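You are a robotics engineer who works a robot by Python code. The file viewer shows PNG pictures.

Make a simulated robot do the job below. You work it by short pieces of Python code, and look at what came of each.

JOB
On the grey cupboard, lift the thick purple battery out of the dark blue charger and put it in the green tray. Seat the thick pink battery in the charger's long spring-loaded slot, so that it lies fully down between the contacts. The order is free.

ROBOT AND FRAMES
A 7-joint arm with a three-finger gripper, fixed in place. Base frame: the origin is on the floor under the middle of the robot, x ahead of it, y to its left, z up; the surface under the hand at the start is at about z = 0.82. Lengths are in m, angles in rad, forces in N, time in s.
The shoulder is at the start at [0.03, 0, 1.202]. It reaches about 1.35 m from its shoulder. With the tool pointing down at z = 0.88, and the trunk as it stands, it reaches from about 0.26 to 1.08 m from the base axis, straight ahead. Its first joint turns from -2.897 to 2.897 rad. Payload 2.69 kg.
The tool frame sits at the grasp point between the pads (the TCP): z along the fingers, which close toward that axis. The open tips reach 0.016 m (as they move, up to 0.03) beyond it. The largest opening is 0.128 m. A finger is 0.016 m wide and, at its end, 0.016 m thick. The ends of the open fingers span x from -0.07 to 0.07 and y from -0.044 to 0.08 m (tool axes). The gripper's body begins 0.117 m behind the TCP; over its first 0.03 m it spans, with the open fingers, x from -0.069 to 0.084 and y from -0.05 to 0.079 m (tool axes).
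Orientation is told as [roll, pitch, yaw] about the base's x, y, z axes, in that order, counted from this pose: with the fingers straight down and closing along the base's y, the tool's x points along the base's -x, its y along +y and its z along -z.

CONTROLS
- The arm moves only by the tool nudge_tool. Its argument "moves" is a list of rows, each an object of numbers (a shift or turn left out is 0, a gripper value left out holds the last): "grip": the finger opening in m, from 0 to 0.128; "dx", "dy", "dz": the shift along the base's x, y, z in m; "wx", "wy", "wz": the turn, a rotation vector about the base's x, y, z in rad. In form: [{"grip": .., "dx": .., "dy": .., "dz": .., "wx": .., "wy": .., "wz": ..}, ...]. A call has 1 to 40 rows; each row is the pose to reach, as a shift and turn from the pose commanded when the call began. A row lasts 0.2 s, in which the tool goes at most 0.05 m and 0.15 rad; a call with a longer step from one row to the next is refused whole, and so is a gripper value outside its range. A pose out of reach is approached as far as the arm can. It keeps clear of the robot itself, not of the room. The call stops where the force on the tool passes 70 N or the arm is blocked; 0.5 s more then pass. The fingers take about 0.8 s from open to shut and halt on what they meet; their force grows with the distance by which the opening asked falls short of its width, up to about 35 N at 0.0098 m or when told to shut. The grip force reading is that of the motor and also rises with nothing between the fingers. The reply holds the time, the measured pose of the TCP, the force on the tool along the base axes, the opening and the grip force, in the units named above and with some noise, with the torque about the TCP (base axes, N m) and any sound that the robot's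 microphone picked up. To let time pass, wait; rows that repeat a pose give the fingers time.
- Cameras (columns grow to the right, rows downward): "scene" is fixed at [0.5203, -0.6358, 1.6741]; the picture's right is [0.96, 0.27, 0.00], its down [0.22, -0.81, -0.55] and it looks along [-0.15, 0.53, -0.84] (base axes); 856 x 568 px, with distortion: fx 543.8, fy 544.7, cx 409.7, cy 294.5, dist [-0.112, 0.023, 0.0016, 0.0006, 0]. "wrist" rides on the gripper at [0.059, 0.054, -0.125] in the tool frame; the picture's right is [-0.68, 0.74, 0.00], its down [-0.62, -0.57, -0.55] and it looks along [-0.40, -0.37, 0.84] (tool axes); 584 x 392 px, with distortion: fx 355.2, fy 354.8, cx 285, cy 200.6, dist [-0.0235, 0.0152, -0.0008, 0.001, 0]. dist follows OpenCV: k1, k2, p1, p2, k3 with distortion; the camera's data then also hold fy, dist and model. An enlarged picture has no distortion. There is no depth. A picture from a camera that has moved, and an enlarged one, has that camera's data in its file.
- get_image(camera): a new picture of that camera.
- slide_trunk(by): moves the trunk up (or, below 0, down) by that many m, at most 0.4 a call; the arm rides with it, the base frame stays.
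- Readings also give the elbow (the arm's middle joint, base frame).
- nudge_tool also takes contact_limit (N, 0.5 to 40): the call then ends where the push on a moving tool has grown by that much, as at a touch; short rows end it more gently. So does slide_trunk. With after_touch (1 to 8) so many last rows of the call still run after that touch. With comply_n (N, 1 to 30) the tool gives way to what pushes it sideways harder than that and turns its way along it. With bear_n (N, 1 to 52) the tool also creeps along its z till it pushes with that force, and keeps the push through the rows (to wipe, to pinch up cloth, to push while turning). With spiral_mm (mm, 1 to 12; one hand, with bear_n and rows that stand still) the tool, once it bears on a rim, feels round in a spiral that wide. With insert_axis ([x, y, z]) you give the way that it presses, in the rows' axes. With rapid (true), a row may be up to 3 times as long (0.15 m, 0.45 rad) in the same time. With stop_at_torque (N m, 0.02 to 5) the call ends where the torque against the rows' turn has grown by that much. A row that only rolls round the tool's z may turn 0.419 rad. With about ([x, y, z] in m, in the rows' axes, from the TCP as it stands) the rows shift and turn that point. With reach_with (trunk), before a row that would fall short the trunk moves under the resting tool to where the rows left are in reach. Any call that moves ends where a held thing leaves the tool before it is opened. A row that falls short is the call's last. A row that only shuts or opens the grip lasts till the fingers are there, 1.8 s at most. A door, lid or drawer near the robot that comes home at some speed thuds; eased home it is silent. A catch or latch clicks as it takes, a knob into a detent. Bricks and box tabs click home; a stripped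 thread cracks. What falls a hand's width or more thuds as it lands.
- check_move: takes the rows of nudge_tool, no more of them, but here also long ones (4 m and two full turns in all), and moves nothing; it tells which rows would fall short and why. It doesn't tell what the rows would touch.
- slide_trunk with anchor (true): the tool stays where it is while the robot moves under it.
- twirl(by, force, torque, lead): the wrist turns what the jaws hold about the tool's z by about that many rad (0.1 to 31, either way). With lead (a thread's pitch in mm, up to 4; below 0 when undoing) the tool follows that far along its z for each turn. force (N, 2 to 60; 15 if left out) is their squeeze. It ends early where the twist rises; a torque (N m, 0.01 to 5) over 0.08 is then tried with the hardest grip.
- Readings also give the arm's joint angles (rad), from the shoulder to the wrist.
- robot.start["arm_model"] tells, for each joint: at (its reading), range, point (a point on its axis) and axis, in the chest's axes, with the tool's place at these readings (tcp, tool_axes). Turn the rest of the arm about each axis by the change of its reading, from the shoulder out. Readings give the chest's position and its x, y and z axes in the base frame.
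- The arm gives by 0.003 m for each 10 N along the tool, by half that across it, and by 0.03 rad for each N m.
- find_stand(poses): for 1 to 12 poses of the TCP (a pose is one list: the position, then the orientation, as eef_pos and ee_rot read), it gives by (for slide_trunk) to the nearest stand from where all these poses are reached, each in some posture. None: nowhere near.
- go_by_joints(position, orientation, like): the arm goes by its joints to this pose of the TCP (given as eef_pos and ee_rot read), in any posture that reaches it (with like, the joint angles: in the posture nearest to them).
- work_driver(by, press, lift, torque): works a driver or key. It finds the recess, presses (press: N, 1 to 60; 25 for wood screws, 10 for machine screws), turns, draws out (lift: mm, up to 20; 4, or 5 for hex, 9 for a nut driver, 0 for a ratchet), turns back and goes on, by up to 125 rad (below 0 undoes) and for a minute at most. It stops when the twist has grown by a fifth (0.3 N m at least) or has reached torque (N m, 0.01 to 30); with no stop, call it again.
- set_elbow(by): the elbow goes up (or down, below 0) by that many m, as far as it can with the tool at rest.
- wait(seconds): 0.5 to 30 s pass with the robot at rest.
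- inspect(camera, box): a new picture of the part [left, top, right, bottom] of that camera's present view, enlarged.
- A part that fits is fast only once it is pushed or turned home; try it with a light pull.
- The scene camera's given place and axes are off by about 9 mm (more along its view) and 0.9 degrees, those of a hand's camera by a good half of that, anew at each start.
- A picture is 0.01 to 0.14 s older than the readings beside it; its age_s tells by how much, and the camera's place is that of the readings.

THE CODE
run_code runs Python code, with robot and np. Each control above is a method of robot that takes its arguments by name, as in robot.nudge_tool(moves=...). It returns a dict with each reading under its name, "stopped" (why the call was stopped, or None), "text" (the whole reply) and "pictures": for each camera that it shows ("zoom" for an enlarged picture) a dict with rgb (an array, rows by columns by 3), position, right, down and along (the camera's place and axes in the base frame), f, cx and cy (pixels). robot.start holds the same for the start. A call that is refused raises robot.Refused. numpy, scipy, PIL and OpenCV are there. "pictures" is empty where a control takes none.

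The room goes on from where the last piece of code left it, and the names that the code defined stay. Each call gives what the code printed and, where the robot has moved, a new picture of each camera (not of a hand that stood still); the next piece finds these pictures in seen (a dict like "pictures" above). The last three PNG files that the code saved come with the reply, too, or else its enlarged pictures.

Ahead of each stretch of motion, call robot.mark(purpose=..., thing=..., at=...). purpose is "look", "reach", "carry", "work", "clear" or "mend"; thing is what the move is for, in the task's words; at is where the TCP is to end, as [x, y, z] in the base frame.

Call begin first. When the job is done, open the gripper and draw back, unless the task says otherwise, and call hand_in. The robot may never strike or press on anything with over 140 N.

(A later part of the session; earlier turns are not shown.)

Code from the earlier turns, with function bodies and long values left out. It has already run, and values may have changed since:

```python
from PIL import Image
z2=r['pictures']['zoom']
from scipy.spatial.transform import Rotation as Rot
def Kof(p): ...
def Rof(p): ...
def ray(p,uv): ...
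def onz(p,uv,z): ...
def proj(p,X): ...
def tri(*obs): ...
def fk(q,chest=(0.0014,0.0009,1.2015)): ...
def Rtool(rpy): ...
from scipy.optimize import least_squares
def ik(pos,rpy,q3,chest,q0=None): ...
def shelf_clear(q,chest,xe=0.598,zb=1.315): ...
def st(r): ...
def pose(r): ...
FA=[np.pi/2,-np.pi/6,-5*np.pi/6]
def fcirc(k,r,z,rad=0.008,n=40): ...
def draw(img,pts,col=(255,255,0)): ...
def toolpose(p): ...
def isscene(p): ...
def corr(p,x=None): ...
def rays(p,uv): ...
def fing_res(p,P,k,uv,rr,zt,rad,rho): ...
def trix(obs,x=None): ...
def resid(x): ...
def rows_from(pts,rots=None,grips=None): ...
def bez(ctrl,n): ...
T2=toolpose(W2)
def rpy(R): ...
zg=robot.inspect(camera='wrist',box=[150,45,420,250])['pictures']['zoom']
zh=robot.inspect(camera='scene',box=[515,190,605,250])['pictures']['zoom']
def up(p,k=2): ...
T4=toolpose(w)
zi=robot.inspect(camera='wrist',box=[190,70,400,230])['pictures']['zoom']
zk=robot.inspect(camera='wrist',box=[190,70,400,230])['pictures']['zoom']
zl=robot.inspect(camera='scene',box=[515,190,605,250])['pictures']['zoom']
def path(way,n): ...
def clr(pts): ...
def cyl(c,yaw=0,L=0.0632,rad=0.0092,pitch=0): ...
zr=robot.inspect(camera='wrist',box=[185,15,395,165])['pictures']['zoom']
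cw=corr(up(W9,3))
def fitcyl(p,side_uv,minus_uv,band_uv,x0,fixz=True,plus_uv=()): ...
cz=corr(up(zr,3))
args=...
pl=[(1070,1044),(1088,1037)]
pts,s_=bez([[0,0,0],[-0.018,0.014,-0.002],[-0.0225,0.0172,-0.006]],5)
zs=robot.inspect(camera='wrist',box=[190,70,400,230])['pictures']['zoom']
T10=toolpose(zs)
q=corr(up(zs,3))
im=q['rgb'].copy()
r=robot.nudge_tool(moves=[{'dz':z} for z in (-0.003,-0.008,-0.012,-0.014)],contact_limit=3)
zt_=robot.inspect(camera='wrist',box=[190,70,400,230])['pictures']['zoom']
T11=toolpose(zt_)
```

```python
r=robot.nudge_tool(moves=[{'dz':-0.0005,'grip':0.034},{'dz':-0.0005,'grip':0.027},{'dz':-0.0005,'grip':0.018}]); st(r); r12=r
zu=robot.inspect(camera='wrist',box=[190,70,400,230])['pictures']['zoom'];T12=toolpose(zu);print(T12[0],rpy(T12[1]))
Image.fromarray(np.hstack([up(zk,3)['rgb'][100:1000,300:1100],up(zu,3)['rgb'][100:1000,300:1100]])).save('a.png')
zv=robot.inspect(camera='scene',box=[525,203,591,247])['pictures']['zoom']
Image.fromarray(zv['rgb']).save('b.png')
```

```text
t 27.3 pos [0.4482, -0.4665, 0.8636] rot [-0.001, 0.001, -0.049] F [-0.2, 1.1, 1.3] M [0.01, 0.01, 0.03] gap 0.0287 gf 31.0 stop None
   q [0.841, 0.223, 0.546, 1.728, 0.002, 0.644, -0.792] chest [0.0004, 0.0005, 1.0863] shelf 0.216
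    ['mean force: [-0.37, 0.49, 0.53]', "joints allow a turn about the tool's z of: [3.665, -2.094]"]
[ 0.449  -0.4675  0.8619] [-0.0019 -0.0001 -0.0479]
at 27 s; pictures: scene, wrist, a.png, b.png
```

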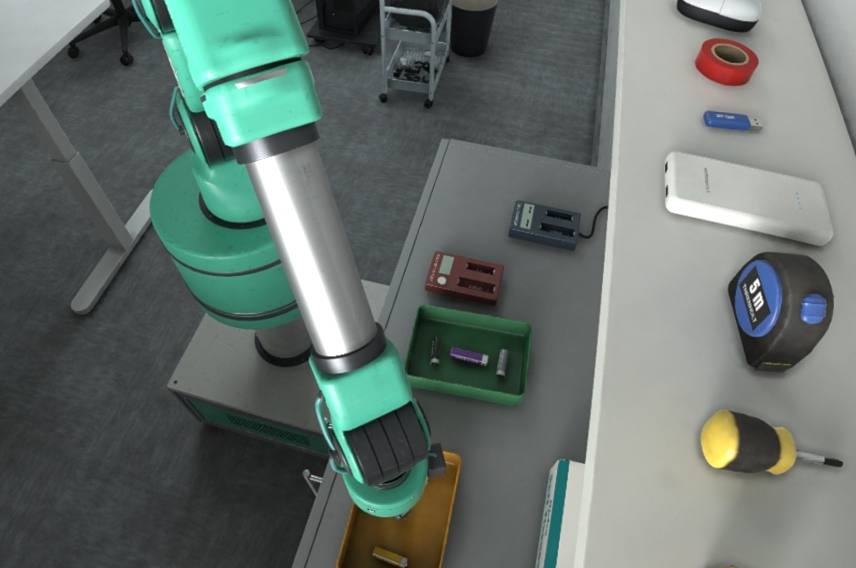

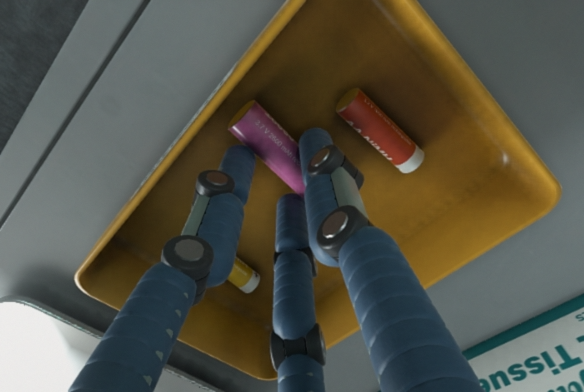

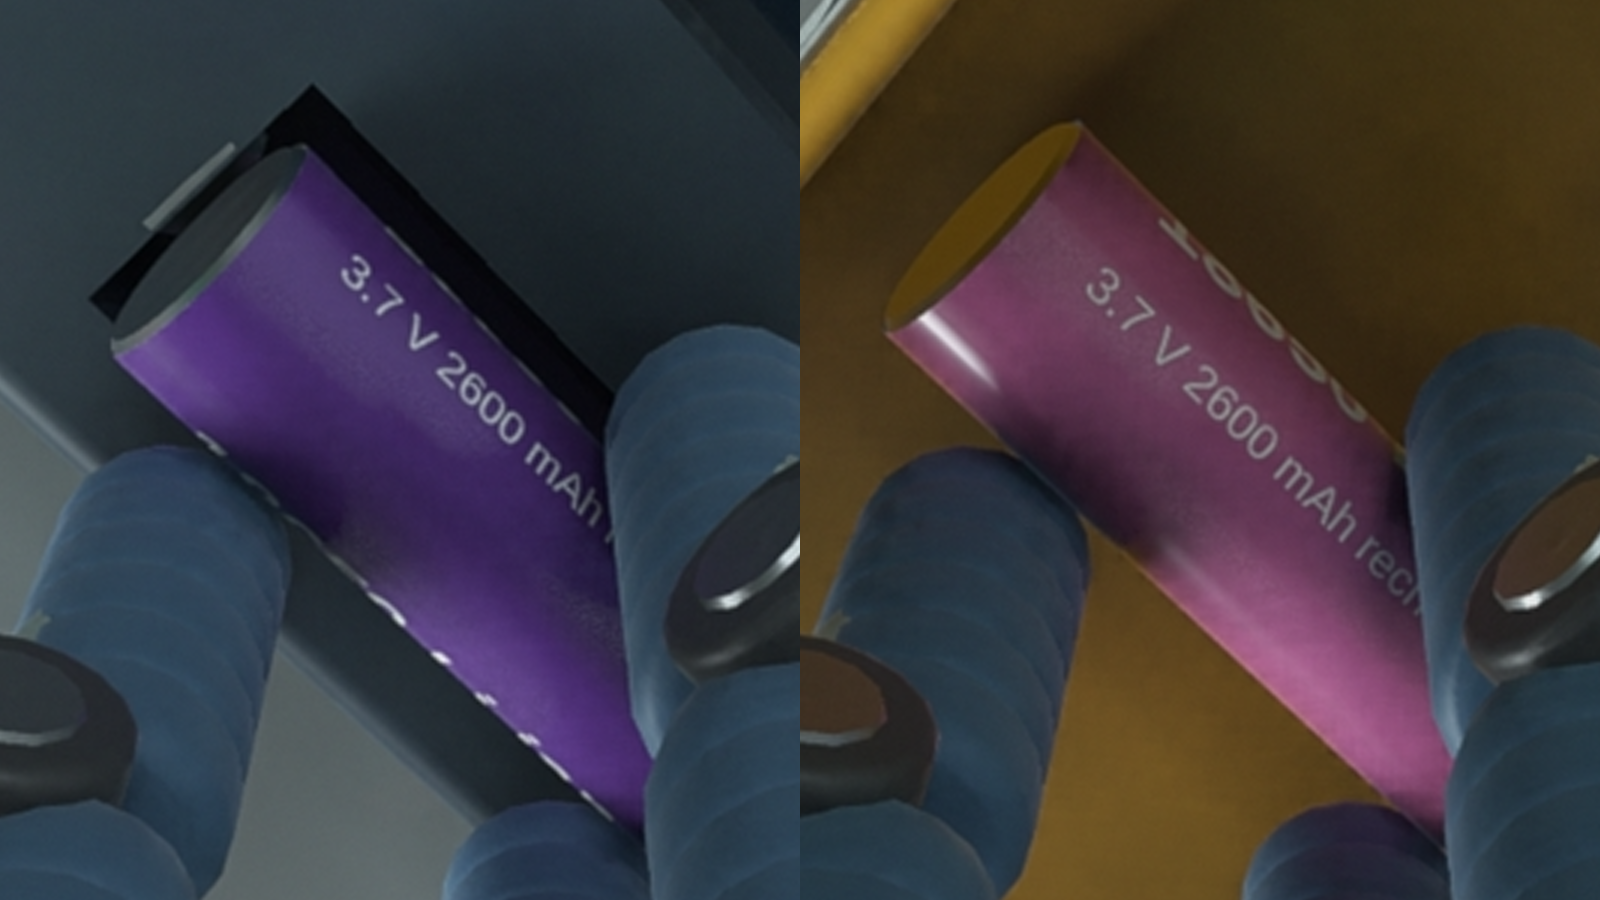

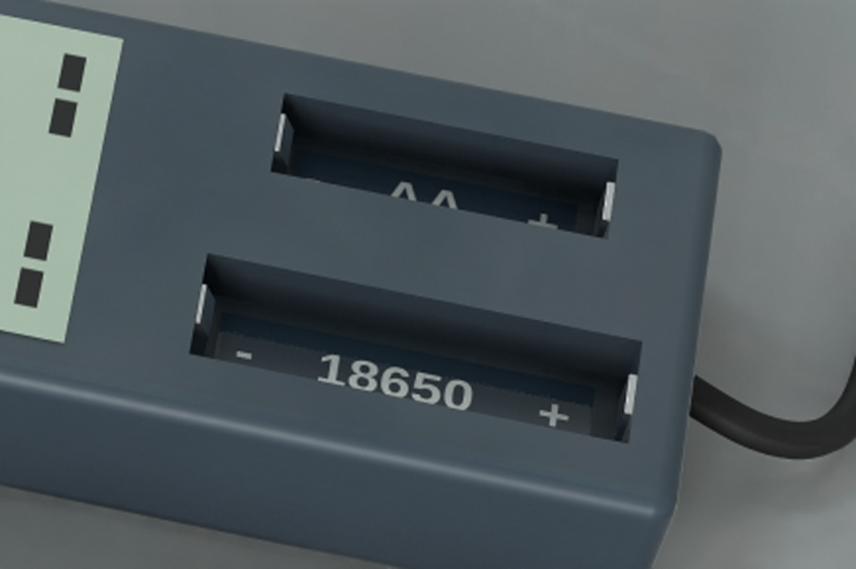

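```python
cur=np.array([0.4487,-0.4668,0.8622]);tgt=np.array([0.6263,0.105,0.896])
way=[cur,[0.4497,-0.4665,0.888],[0.456,-0.45,0.922],[0.485,-0.31,0.95],[0.54,-0.08,0.945],[0.596,0.06,0.922],[0.622,0.100,0.902],tgt]
pts,s_=path(way,24);print('clear',clr(pts),np.linalg.norm(np.diff(pts,axis=0),axis=1).max())
a=np.clip((s_-0.08)/0.75,0,1)
robot.mark(purpose='carry',thing='thick pink battery',at=[0.6263,0.105,0.88])
r=robot.nudge_tool(moves=rows_from(pts-cur,[[0,0,0.05*k] for k in a])); st(r); r13=r
zw=robot.inspect(camera='wrist',box=[190,70,400,230])['pictures']['zoom'];T13=toolpose(zw);print(T13[0],rpy(T13[1]))
zx=robot.inspect(camera='scene',box=[525,203,591,247])['pictures']['zoom']
Image.fromarray(up(zw,3)['rgb']).save('a.png');Image.fromarray(up(zx,2)['rgb']).save('b.png');Image.fromarray(up(zk,3)['rgb']).save('c.png')
```

```text
clear 0.06962777659597363 0.041389753423367336
t 32.6 pos [0.6271, 0.1068, 0.8944] rot [0.003, 0.0, -0.001] F [0.0, 0.6, -0.5] M [-0.02, 0.02, 0.0] gap 0.029 gf 31.1 stop None
   q [-0.176, 0.147, 0.545, 1.772, 0.002, 0.677, 0.173] chest [0.0005, 0.0007, 1.0863] shelf 0.072
    ["joints allow a turn about the tool's z of: [2.793, -3.142]"]
[0.6268 0.1063 0.8945] [ 0.0005 -0.0005  0.0008]
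at 33 s; pictures: scene, wrist, a.png, b.png, c.png
```

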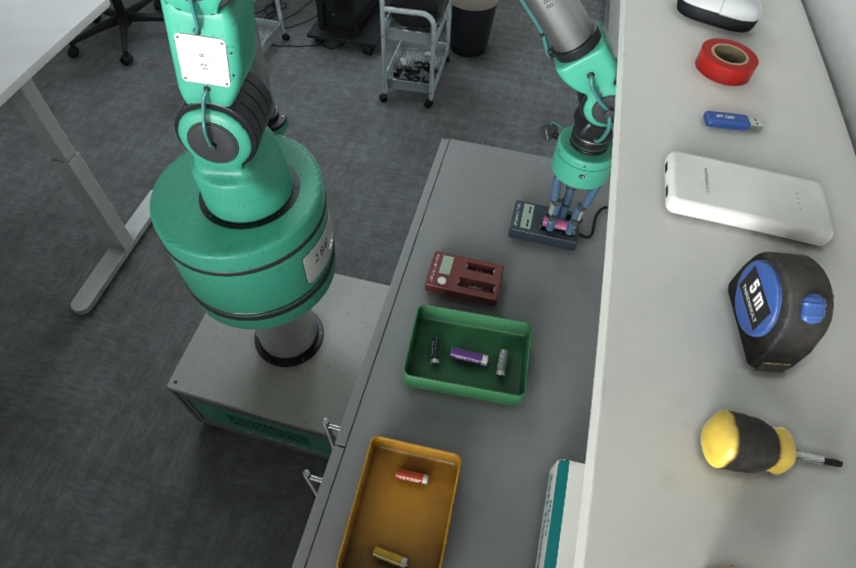

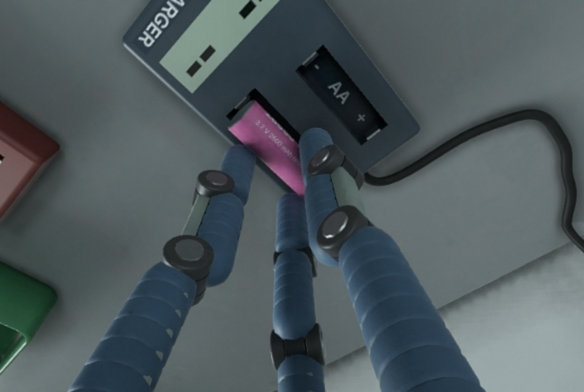

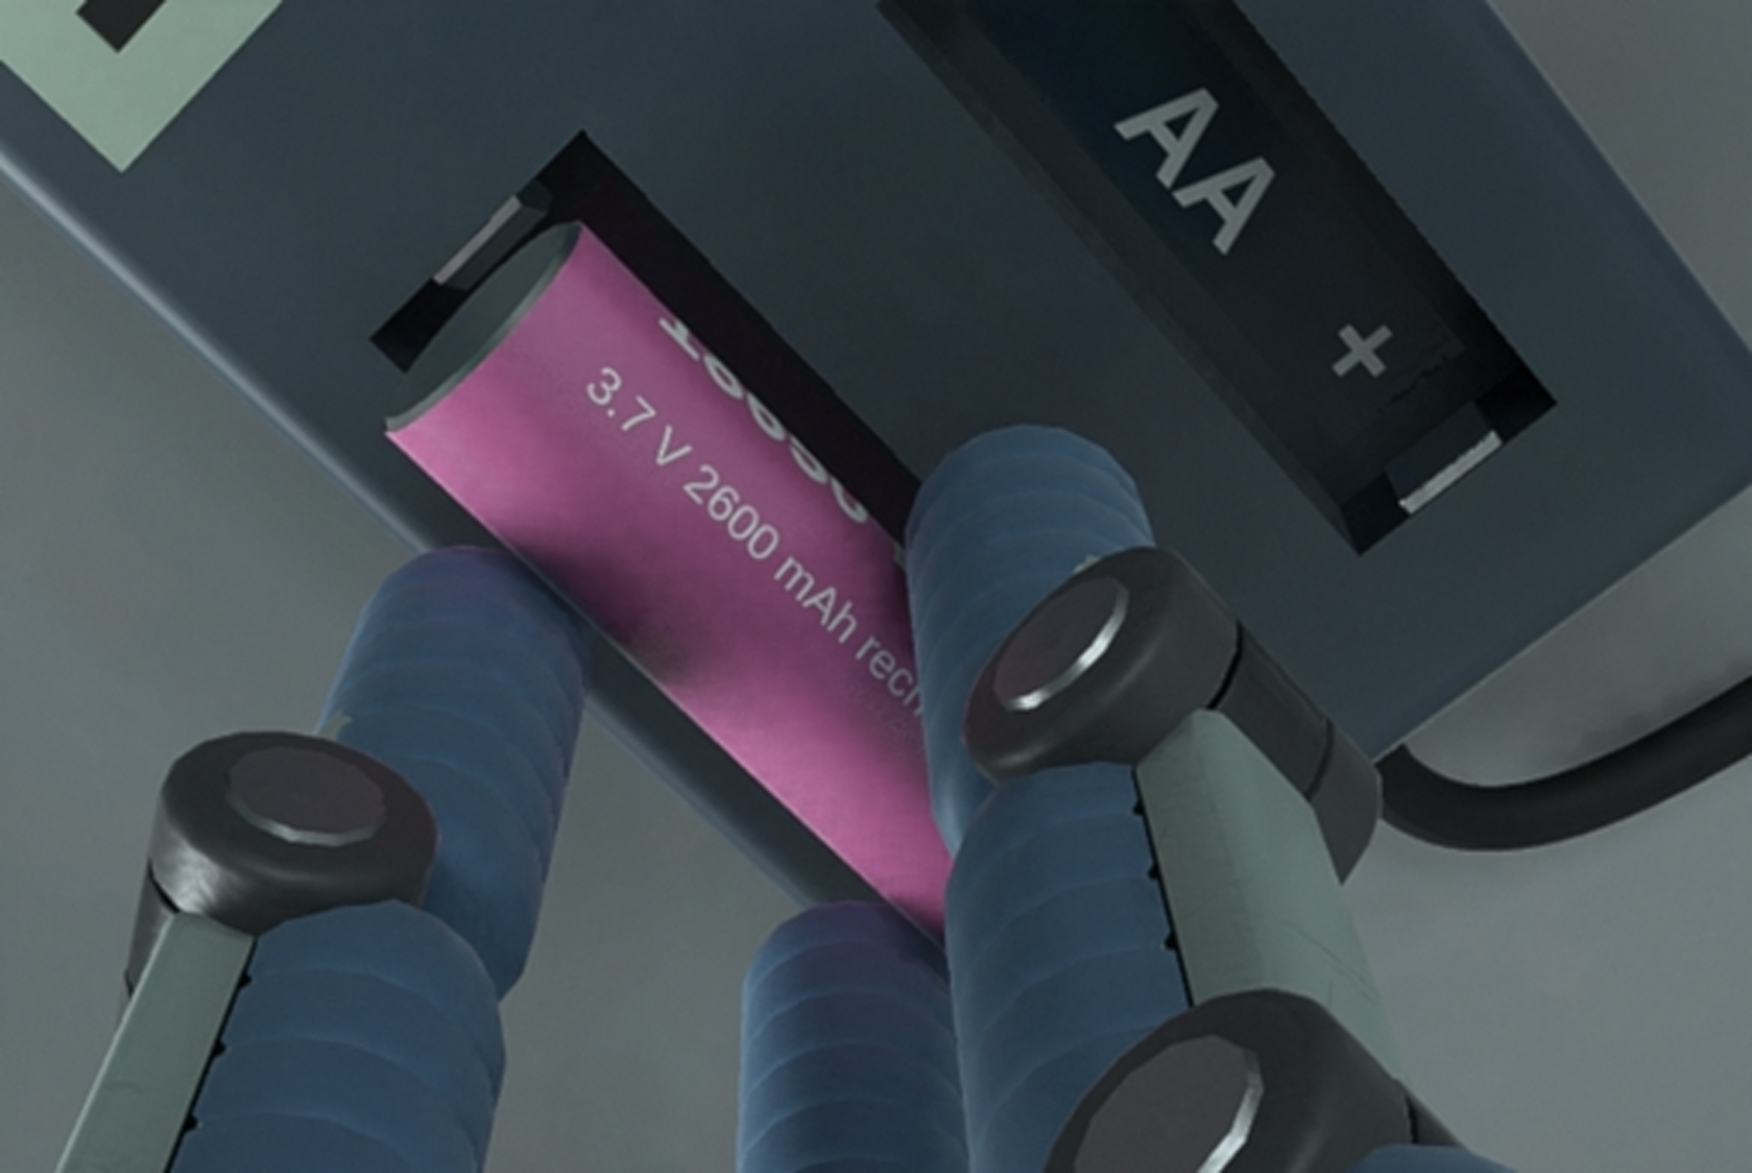

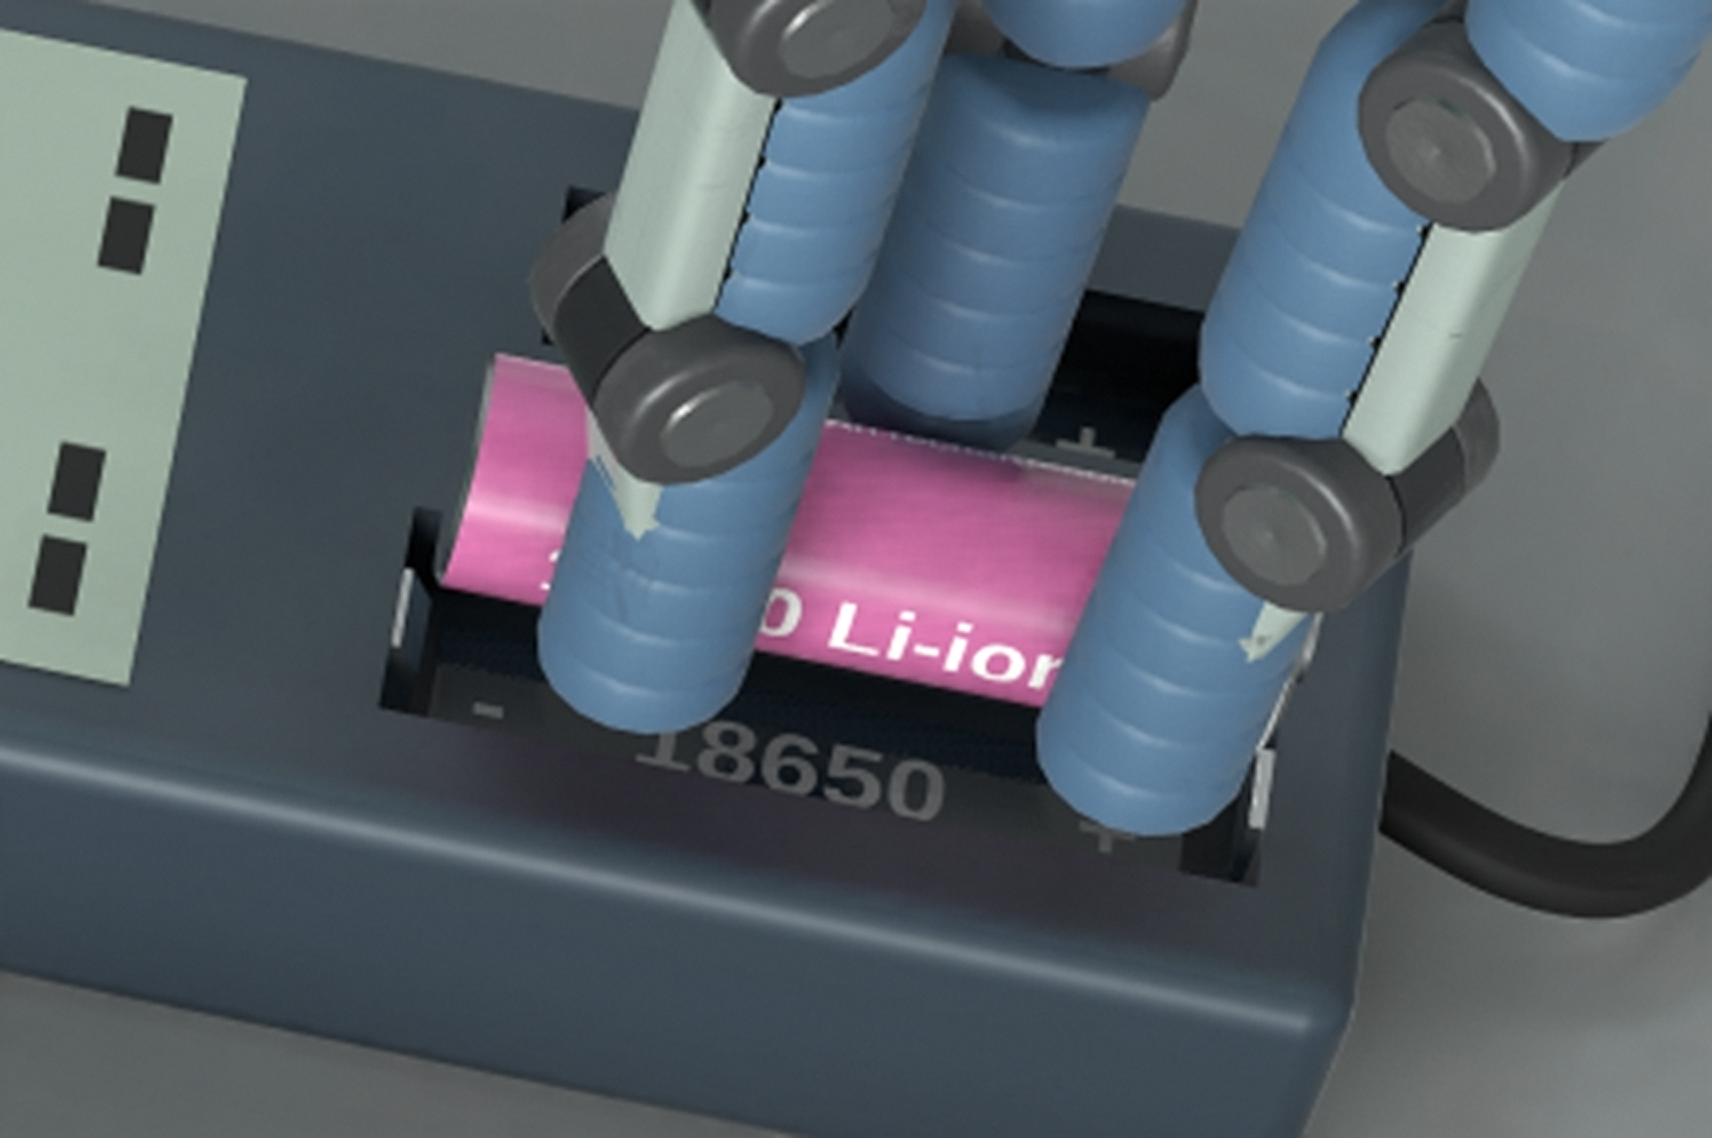

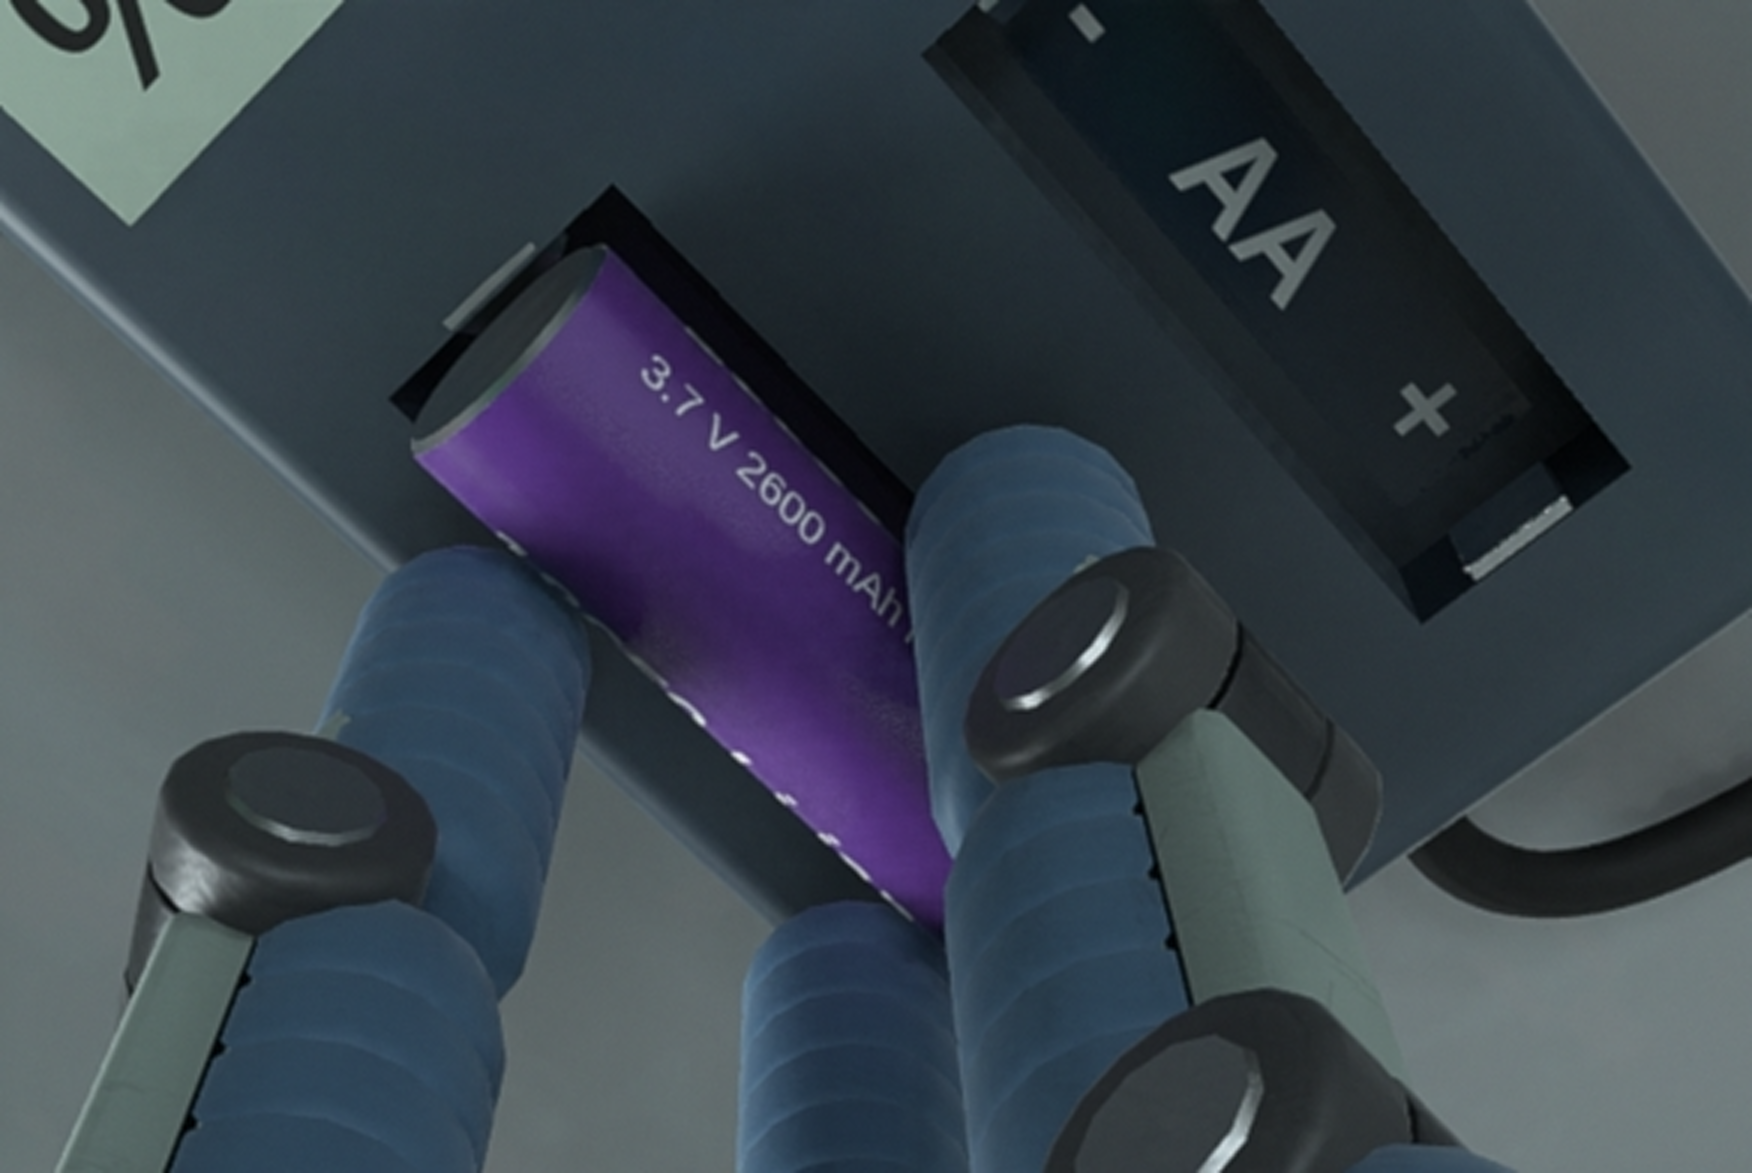

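```python
def relpos(p,uvs):
    # translation of the camera such that the charger points match their map
    M=np.array([[0.591,0.1002,0.8503],[0.591,0.1212,0.8503],[0.5721,0.0967,0.8506],[0.5984,0.1412,0.8503],[0.6509,0.1411,0.8503],[0.6509,0.1578,0.8503]])
    q=corr(p);o,v=rays(q,uvs)
    def f(x):
        vv=v@Rot.from_euler('z',x[3]).as_matrix().T
        return (np.cross(M-(o+x[:3]),vv)).ravel()*1000
    s=least_squares(f,np.zeros(4),x_scale=0.001);q['position']=o+s.x[:3];Rz=Rot.from_euler('z',s.x[3]).as_matrix()
    for k in ('right','down','along'): q[k]=Rz@q[k]
    print('shift',s.x,'res',np.abs(s.fun).max());return q,toolpose(p)[0]+s.x[:3]
qk,tk=relpos(up(zk,3),[(390,398),(612,184),(130,227),(921,53),(1421,624),(1631,467)])
qw,tw=relpos(up(zw,3),[(370,339),(582,129),(122,173),(877,6),(1359,555),(1557,403)])
print(tk,tw)
sk=[(413,455),(497,533),(700,724),(912,921),(607,250),(690,332),(870,520)];mk=[(520,372),(465,425),(575,305)]
sw=[(386,433),(505,545),(700,728),(885,901),(582,225),(680,322),(868,515)];mw=[(495,350),(440,402),(550,282)]
bk=fitcyl(qk,sk,mk,[],[0.624,0.111,0,tk[2]-0.030]);bw=fitcyl(qw,sw,mw,[],[0.624,0.111,0,tw[2]-0.030]);print(bk,bw,bw[0]-bk[0],sep='\n')
print('minus contact top, loaded',[onz(qk,uv,0.8513) for uv in [(443,322),(451,331),(529,243),(537,251)]])
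print('minus contact top, empty',[onz(qw,uv,0.8513) for uv in [(433,275),(441,284),(514,196),(521,205)]])
cn=corr(up(zx,2))
print('scene minus',[onz(cn,uv,0.8513) for uv in [(391,644),(401,647),(405,568),(415,570)]])
print('scene plus',[onz(cn,uv,0.8513) for uv in [(1249,825),(1263,828),(1259,749),(1274,751)]])
print('scene pink minus end',onz(cn,(468,468),tw[2]-0.030))
```

```text
shift [-0.0006 -0.0002 -0.0002  0.0016] res 0.21180502856772004
shift [0.0001 0.     0.     0.001 ] res 0.21201223130716887
[0.6246 0.1048 0.8846] [0.6268 0.1063 0.8945]
(array([0.6245, 0.11  , 0.0029]), array([-0.1787, -0.1871, -0.084 , -0.0952, -0.1466, -0.0529, -0.3142,
       -0.0187, -0.0373,  0.0558]))
(array([ 0.6247,  0.1113, -0.0003]), array([-0.0916, -0.0522, -0.0095,  0.0025, -0.1052,  0.0194, -0.0492,
       -0.0551, -0.024 ,  0.0794]))
[ 0.0002  0.0014 -0.0033]
minus contact top, loaded [array([0.5898, 0.1071, 0.8513]), array([0.5905, 0.107 , 0.8513]), array([0.59  , 0.115 , 0.8513]), array([0.5907, 0.115 , 0.8513])]
minus contact top, empty [array([0.5908, 0.1071, 0.8513]), array([0.5916, 0.1071, 0.8513]), array([0.5909, 0.1151, 0.8513]), array([0.5916, 0.115 , 0.8513])]
scene minus [array([0.5904, 0.1058, 0.8513]), array([0.5912, 0.1057, 0.8513]), array([0.5904, 0.1138, 0.8513]), array([0.5912, 0.1138, 0.8513])]
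scene plus [array([0.6565, 0.1051, 0.8513]), array([0.6576, 0.1051, 0.8513]), array([0.6565, 0.113 , 0.8513]), array([0.6577, 0.1131, 0.8513])]
scene pink minus end [0.5927 0.1131 0.8645]
at 33 s; pictures: none, as the robot has not moved
```

```python
robot.mark(purpose='work',thing='thick pink battery',at=[0.6265,0.1055,0.880])
dzs=[-0.0015,-0.003,-0.004,-0.005,-0.006,-0.007,-0.008,-0.009]
r=robot.nudge_tool(moves=[{'dz':z} for z in dzs],contact_limit=10); st(r); r14=r
zw2=robot.inspect(camera='wrist',box=[190,70,400,230])['pictures']['zoom'];T=toolpose(zw2);print(T[0],rpy(T[1]))
zx2=robot.inspect(camera='scene',box=[525,203,591,247])['pictures']['zoom']
Image.fromarray(up(zw2,3)['rgb']).save('a.png');Image.fromarray(up(zx2,2)['rgb']).save('b.png')
```

```text
t 34.4 pos [0.6269, 0.1048, 0.8872] rot [0.002, -0.003, 0.003] F [-0.2, 0.5, 2.2] M [0.06, -0.07, 0.03] gap 0.0288 gf 31.0 stop None
   q [-0.173, 0.154, 0.552, 1.77, 0.003, 0.663, 0.169] chest [0.0004, 0.0005, 1.0863] shelf 0.074
    ["joints allow a turn about the tool's z of: [2.793, -3.142]"]
[0.6281 0.1051 0.8865] [ 0.002  -0.0029  0.0017]
at 34 s; pictures: scene, wrist, a.png, b.png
```

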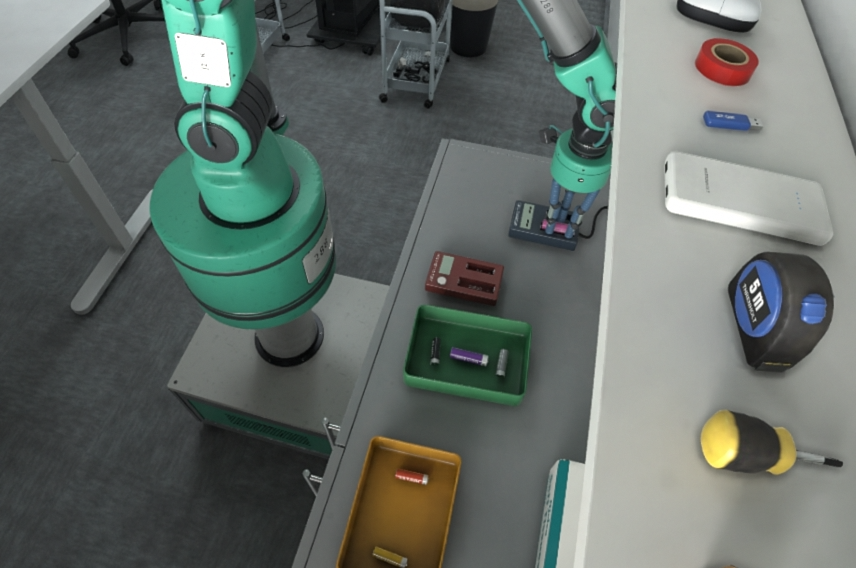

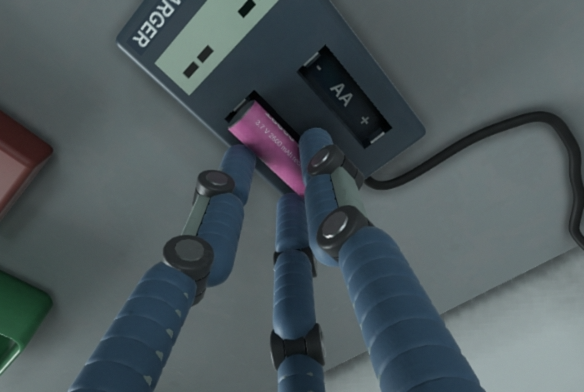

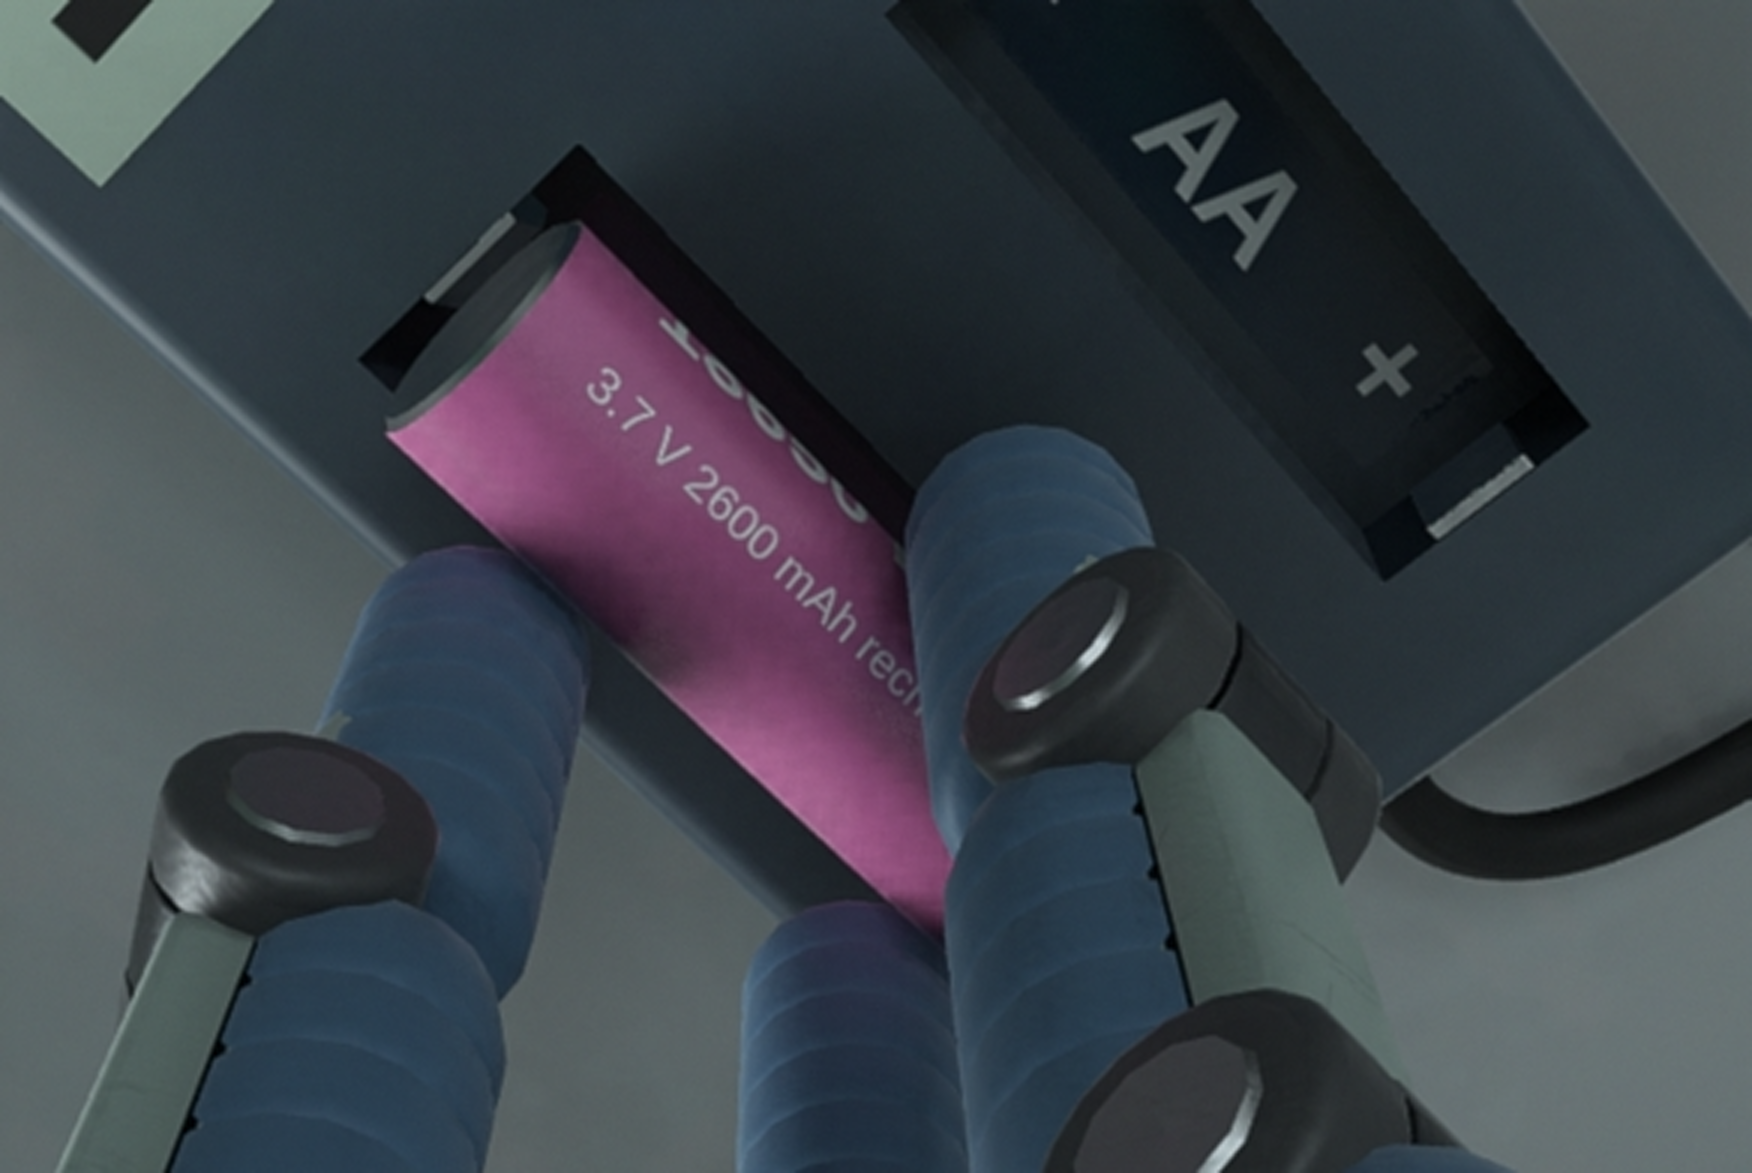

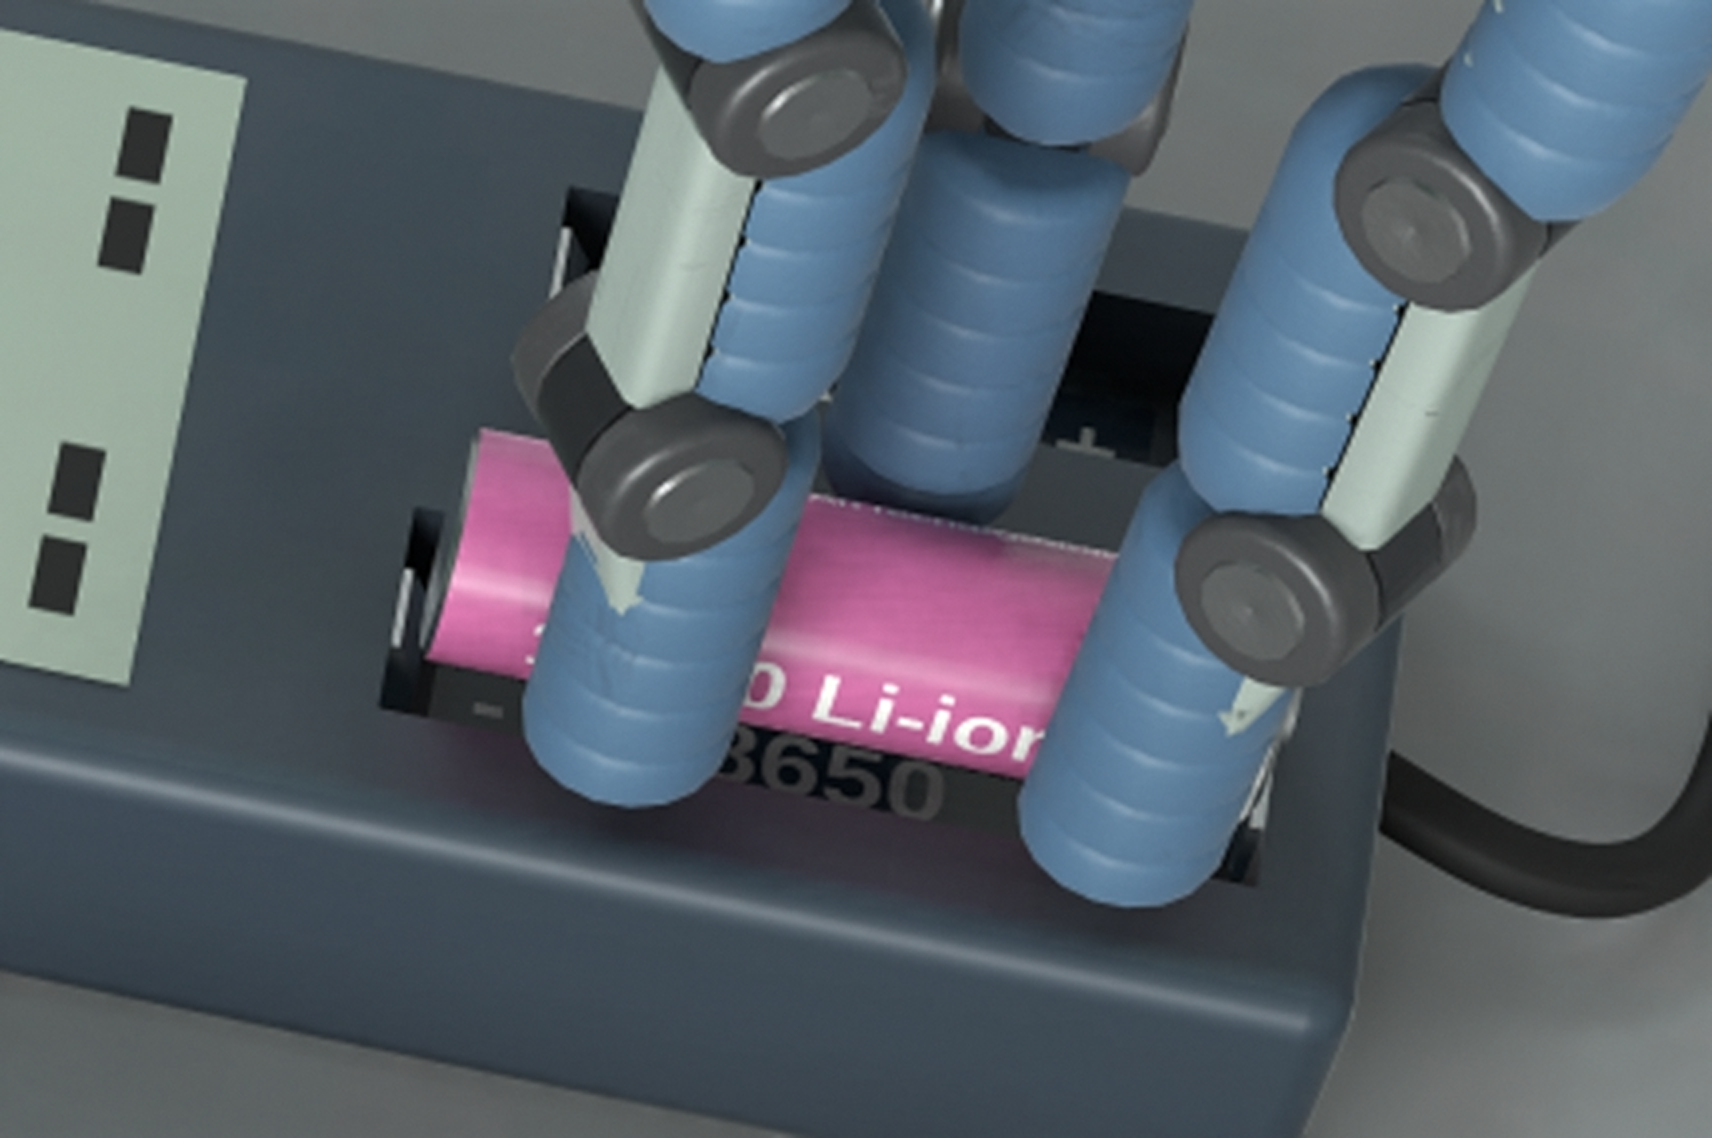

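```python
q2,t2=relpos(up(zw2,3),[(358,359),(578,144),(100,188),(885,15),(1384,581),(1590,425)])
print(t2,fitcyl(q2,sw,mw,[],[0.624,0.111,0,t2[2]-0.030])[0])
print('scene pink minus end',onz(corr(up(zx2,2)),(455,544),t2[2]-0.030))
print('scene purple minus end (charger same place)',onz(corr(zl),((263+246)/2,(292+376)/2),tk[2]-0.030))
```

```text
shift [-0.0007  0.0001  0.0008 -0.0001] res 0.24762607519373744
[0.6274 0.1052 0.8873] [ 0.6252  0.1103 -0.0013]
scene pink minus end [0.5933 0.1117 0.8573]
scene purple minus end (charger same place) [0.5928 0.111  0.8546]
at 34 s; pictures: none, as the robot has not moved
```

```python
dzs=[-0.0004,-0.001]+list(np.arange(-0.002,-0.0115,-0.001))
r=robot.nudge_tool(moves=[{'dx':-0.0006,'dy':0.0002,'dz':float(z)} for z in dzs],contact_limit=10); st(r); r15=r
zw3=robot.inspect(camera='wrist',box=[190,70,400,230])['pictures']['zoom'];T=toolpose(zw3);print(T[0],rpy(T[1]))
zx3=robot.inspect(camera='scene',box=[525,203,591,247])['pictures']['zoom']
Image.fromarray(up(zw3,3)['rgb']).save('a.png');Image.fromarray(up(zx3,2)['rgb']).save('b.png');Image.fromarray(up(zi,3)['rgb']).save('c.png')
```

```text
t 36.4 pos [0.6264, 0.1046, 0.8867] rot [0.003, -0.01, 0.002] F [0.0, -0.5, 3.0] M [0.0, -0.06, 0.03] gap 0.0288 gf 30.6 stop stopped in row 7: the force on the tool changed by as much as was asked; the commanded pose now lies on the row's line, as far along as the tool got
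   q [-0.173, 0.15, 0.553, 1.773, 0.002, 0.656, 0.171] chest [0.0003, 0.0005, 1.0863] shelf 0.075
    ["joints allow a turn about the tool's z of: [2.793, -3.142]", "stopped in row 7: the force on the tool changed by as much as was asked; the commanded pose now lies on the row's line, as far along as the tool got"]
[0.6265 0.1054 0.8866] [ 0.0013 -0.0073  0.0027]
at 36 s; pictures: scene, wrist, a.png, b.png, c.png
```

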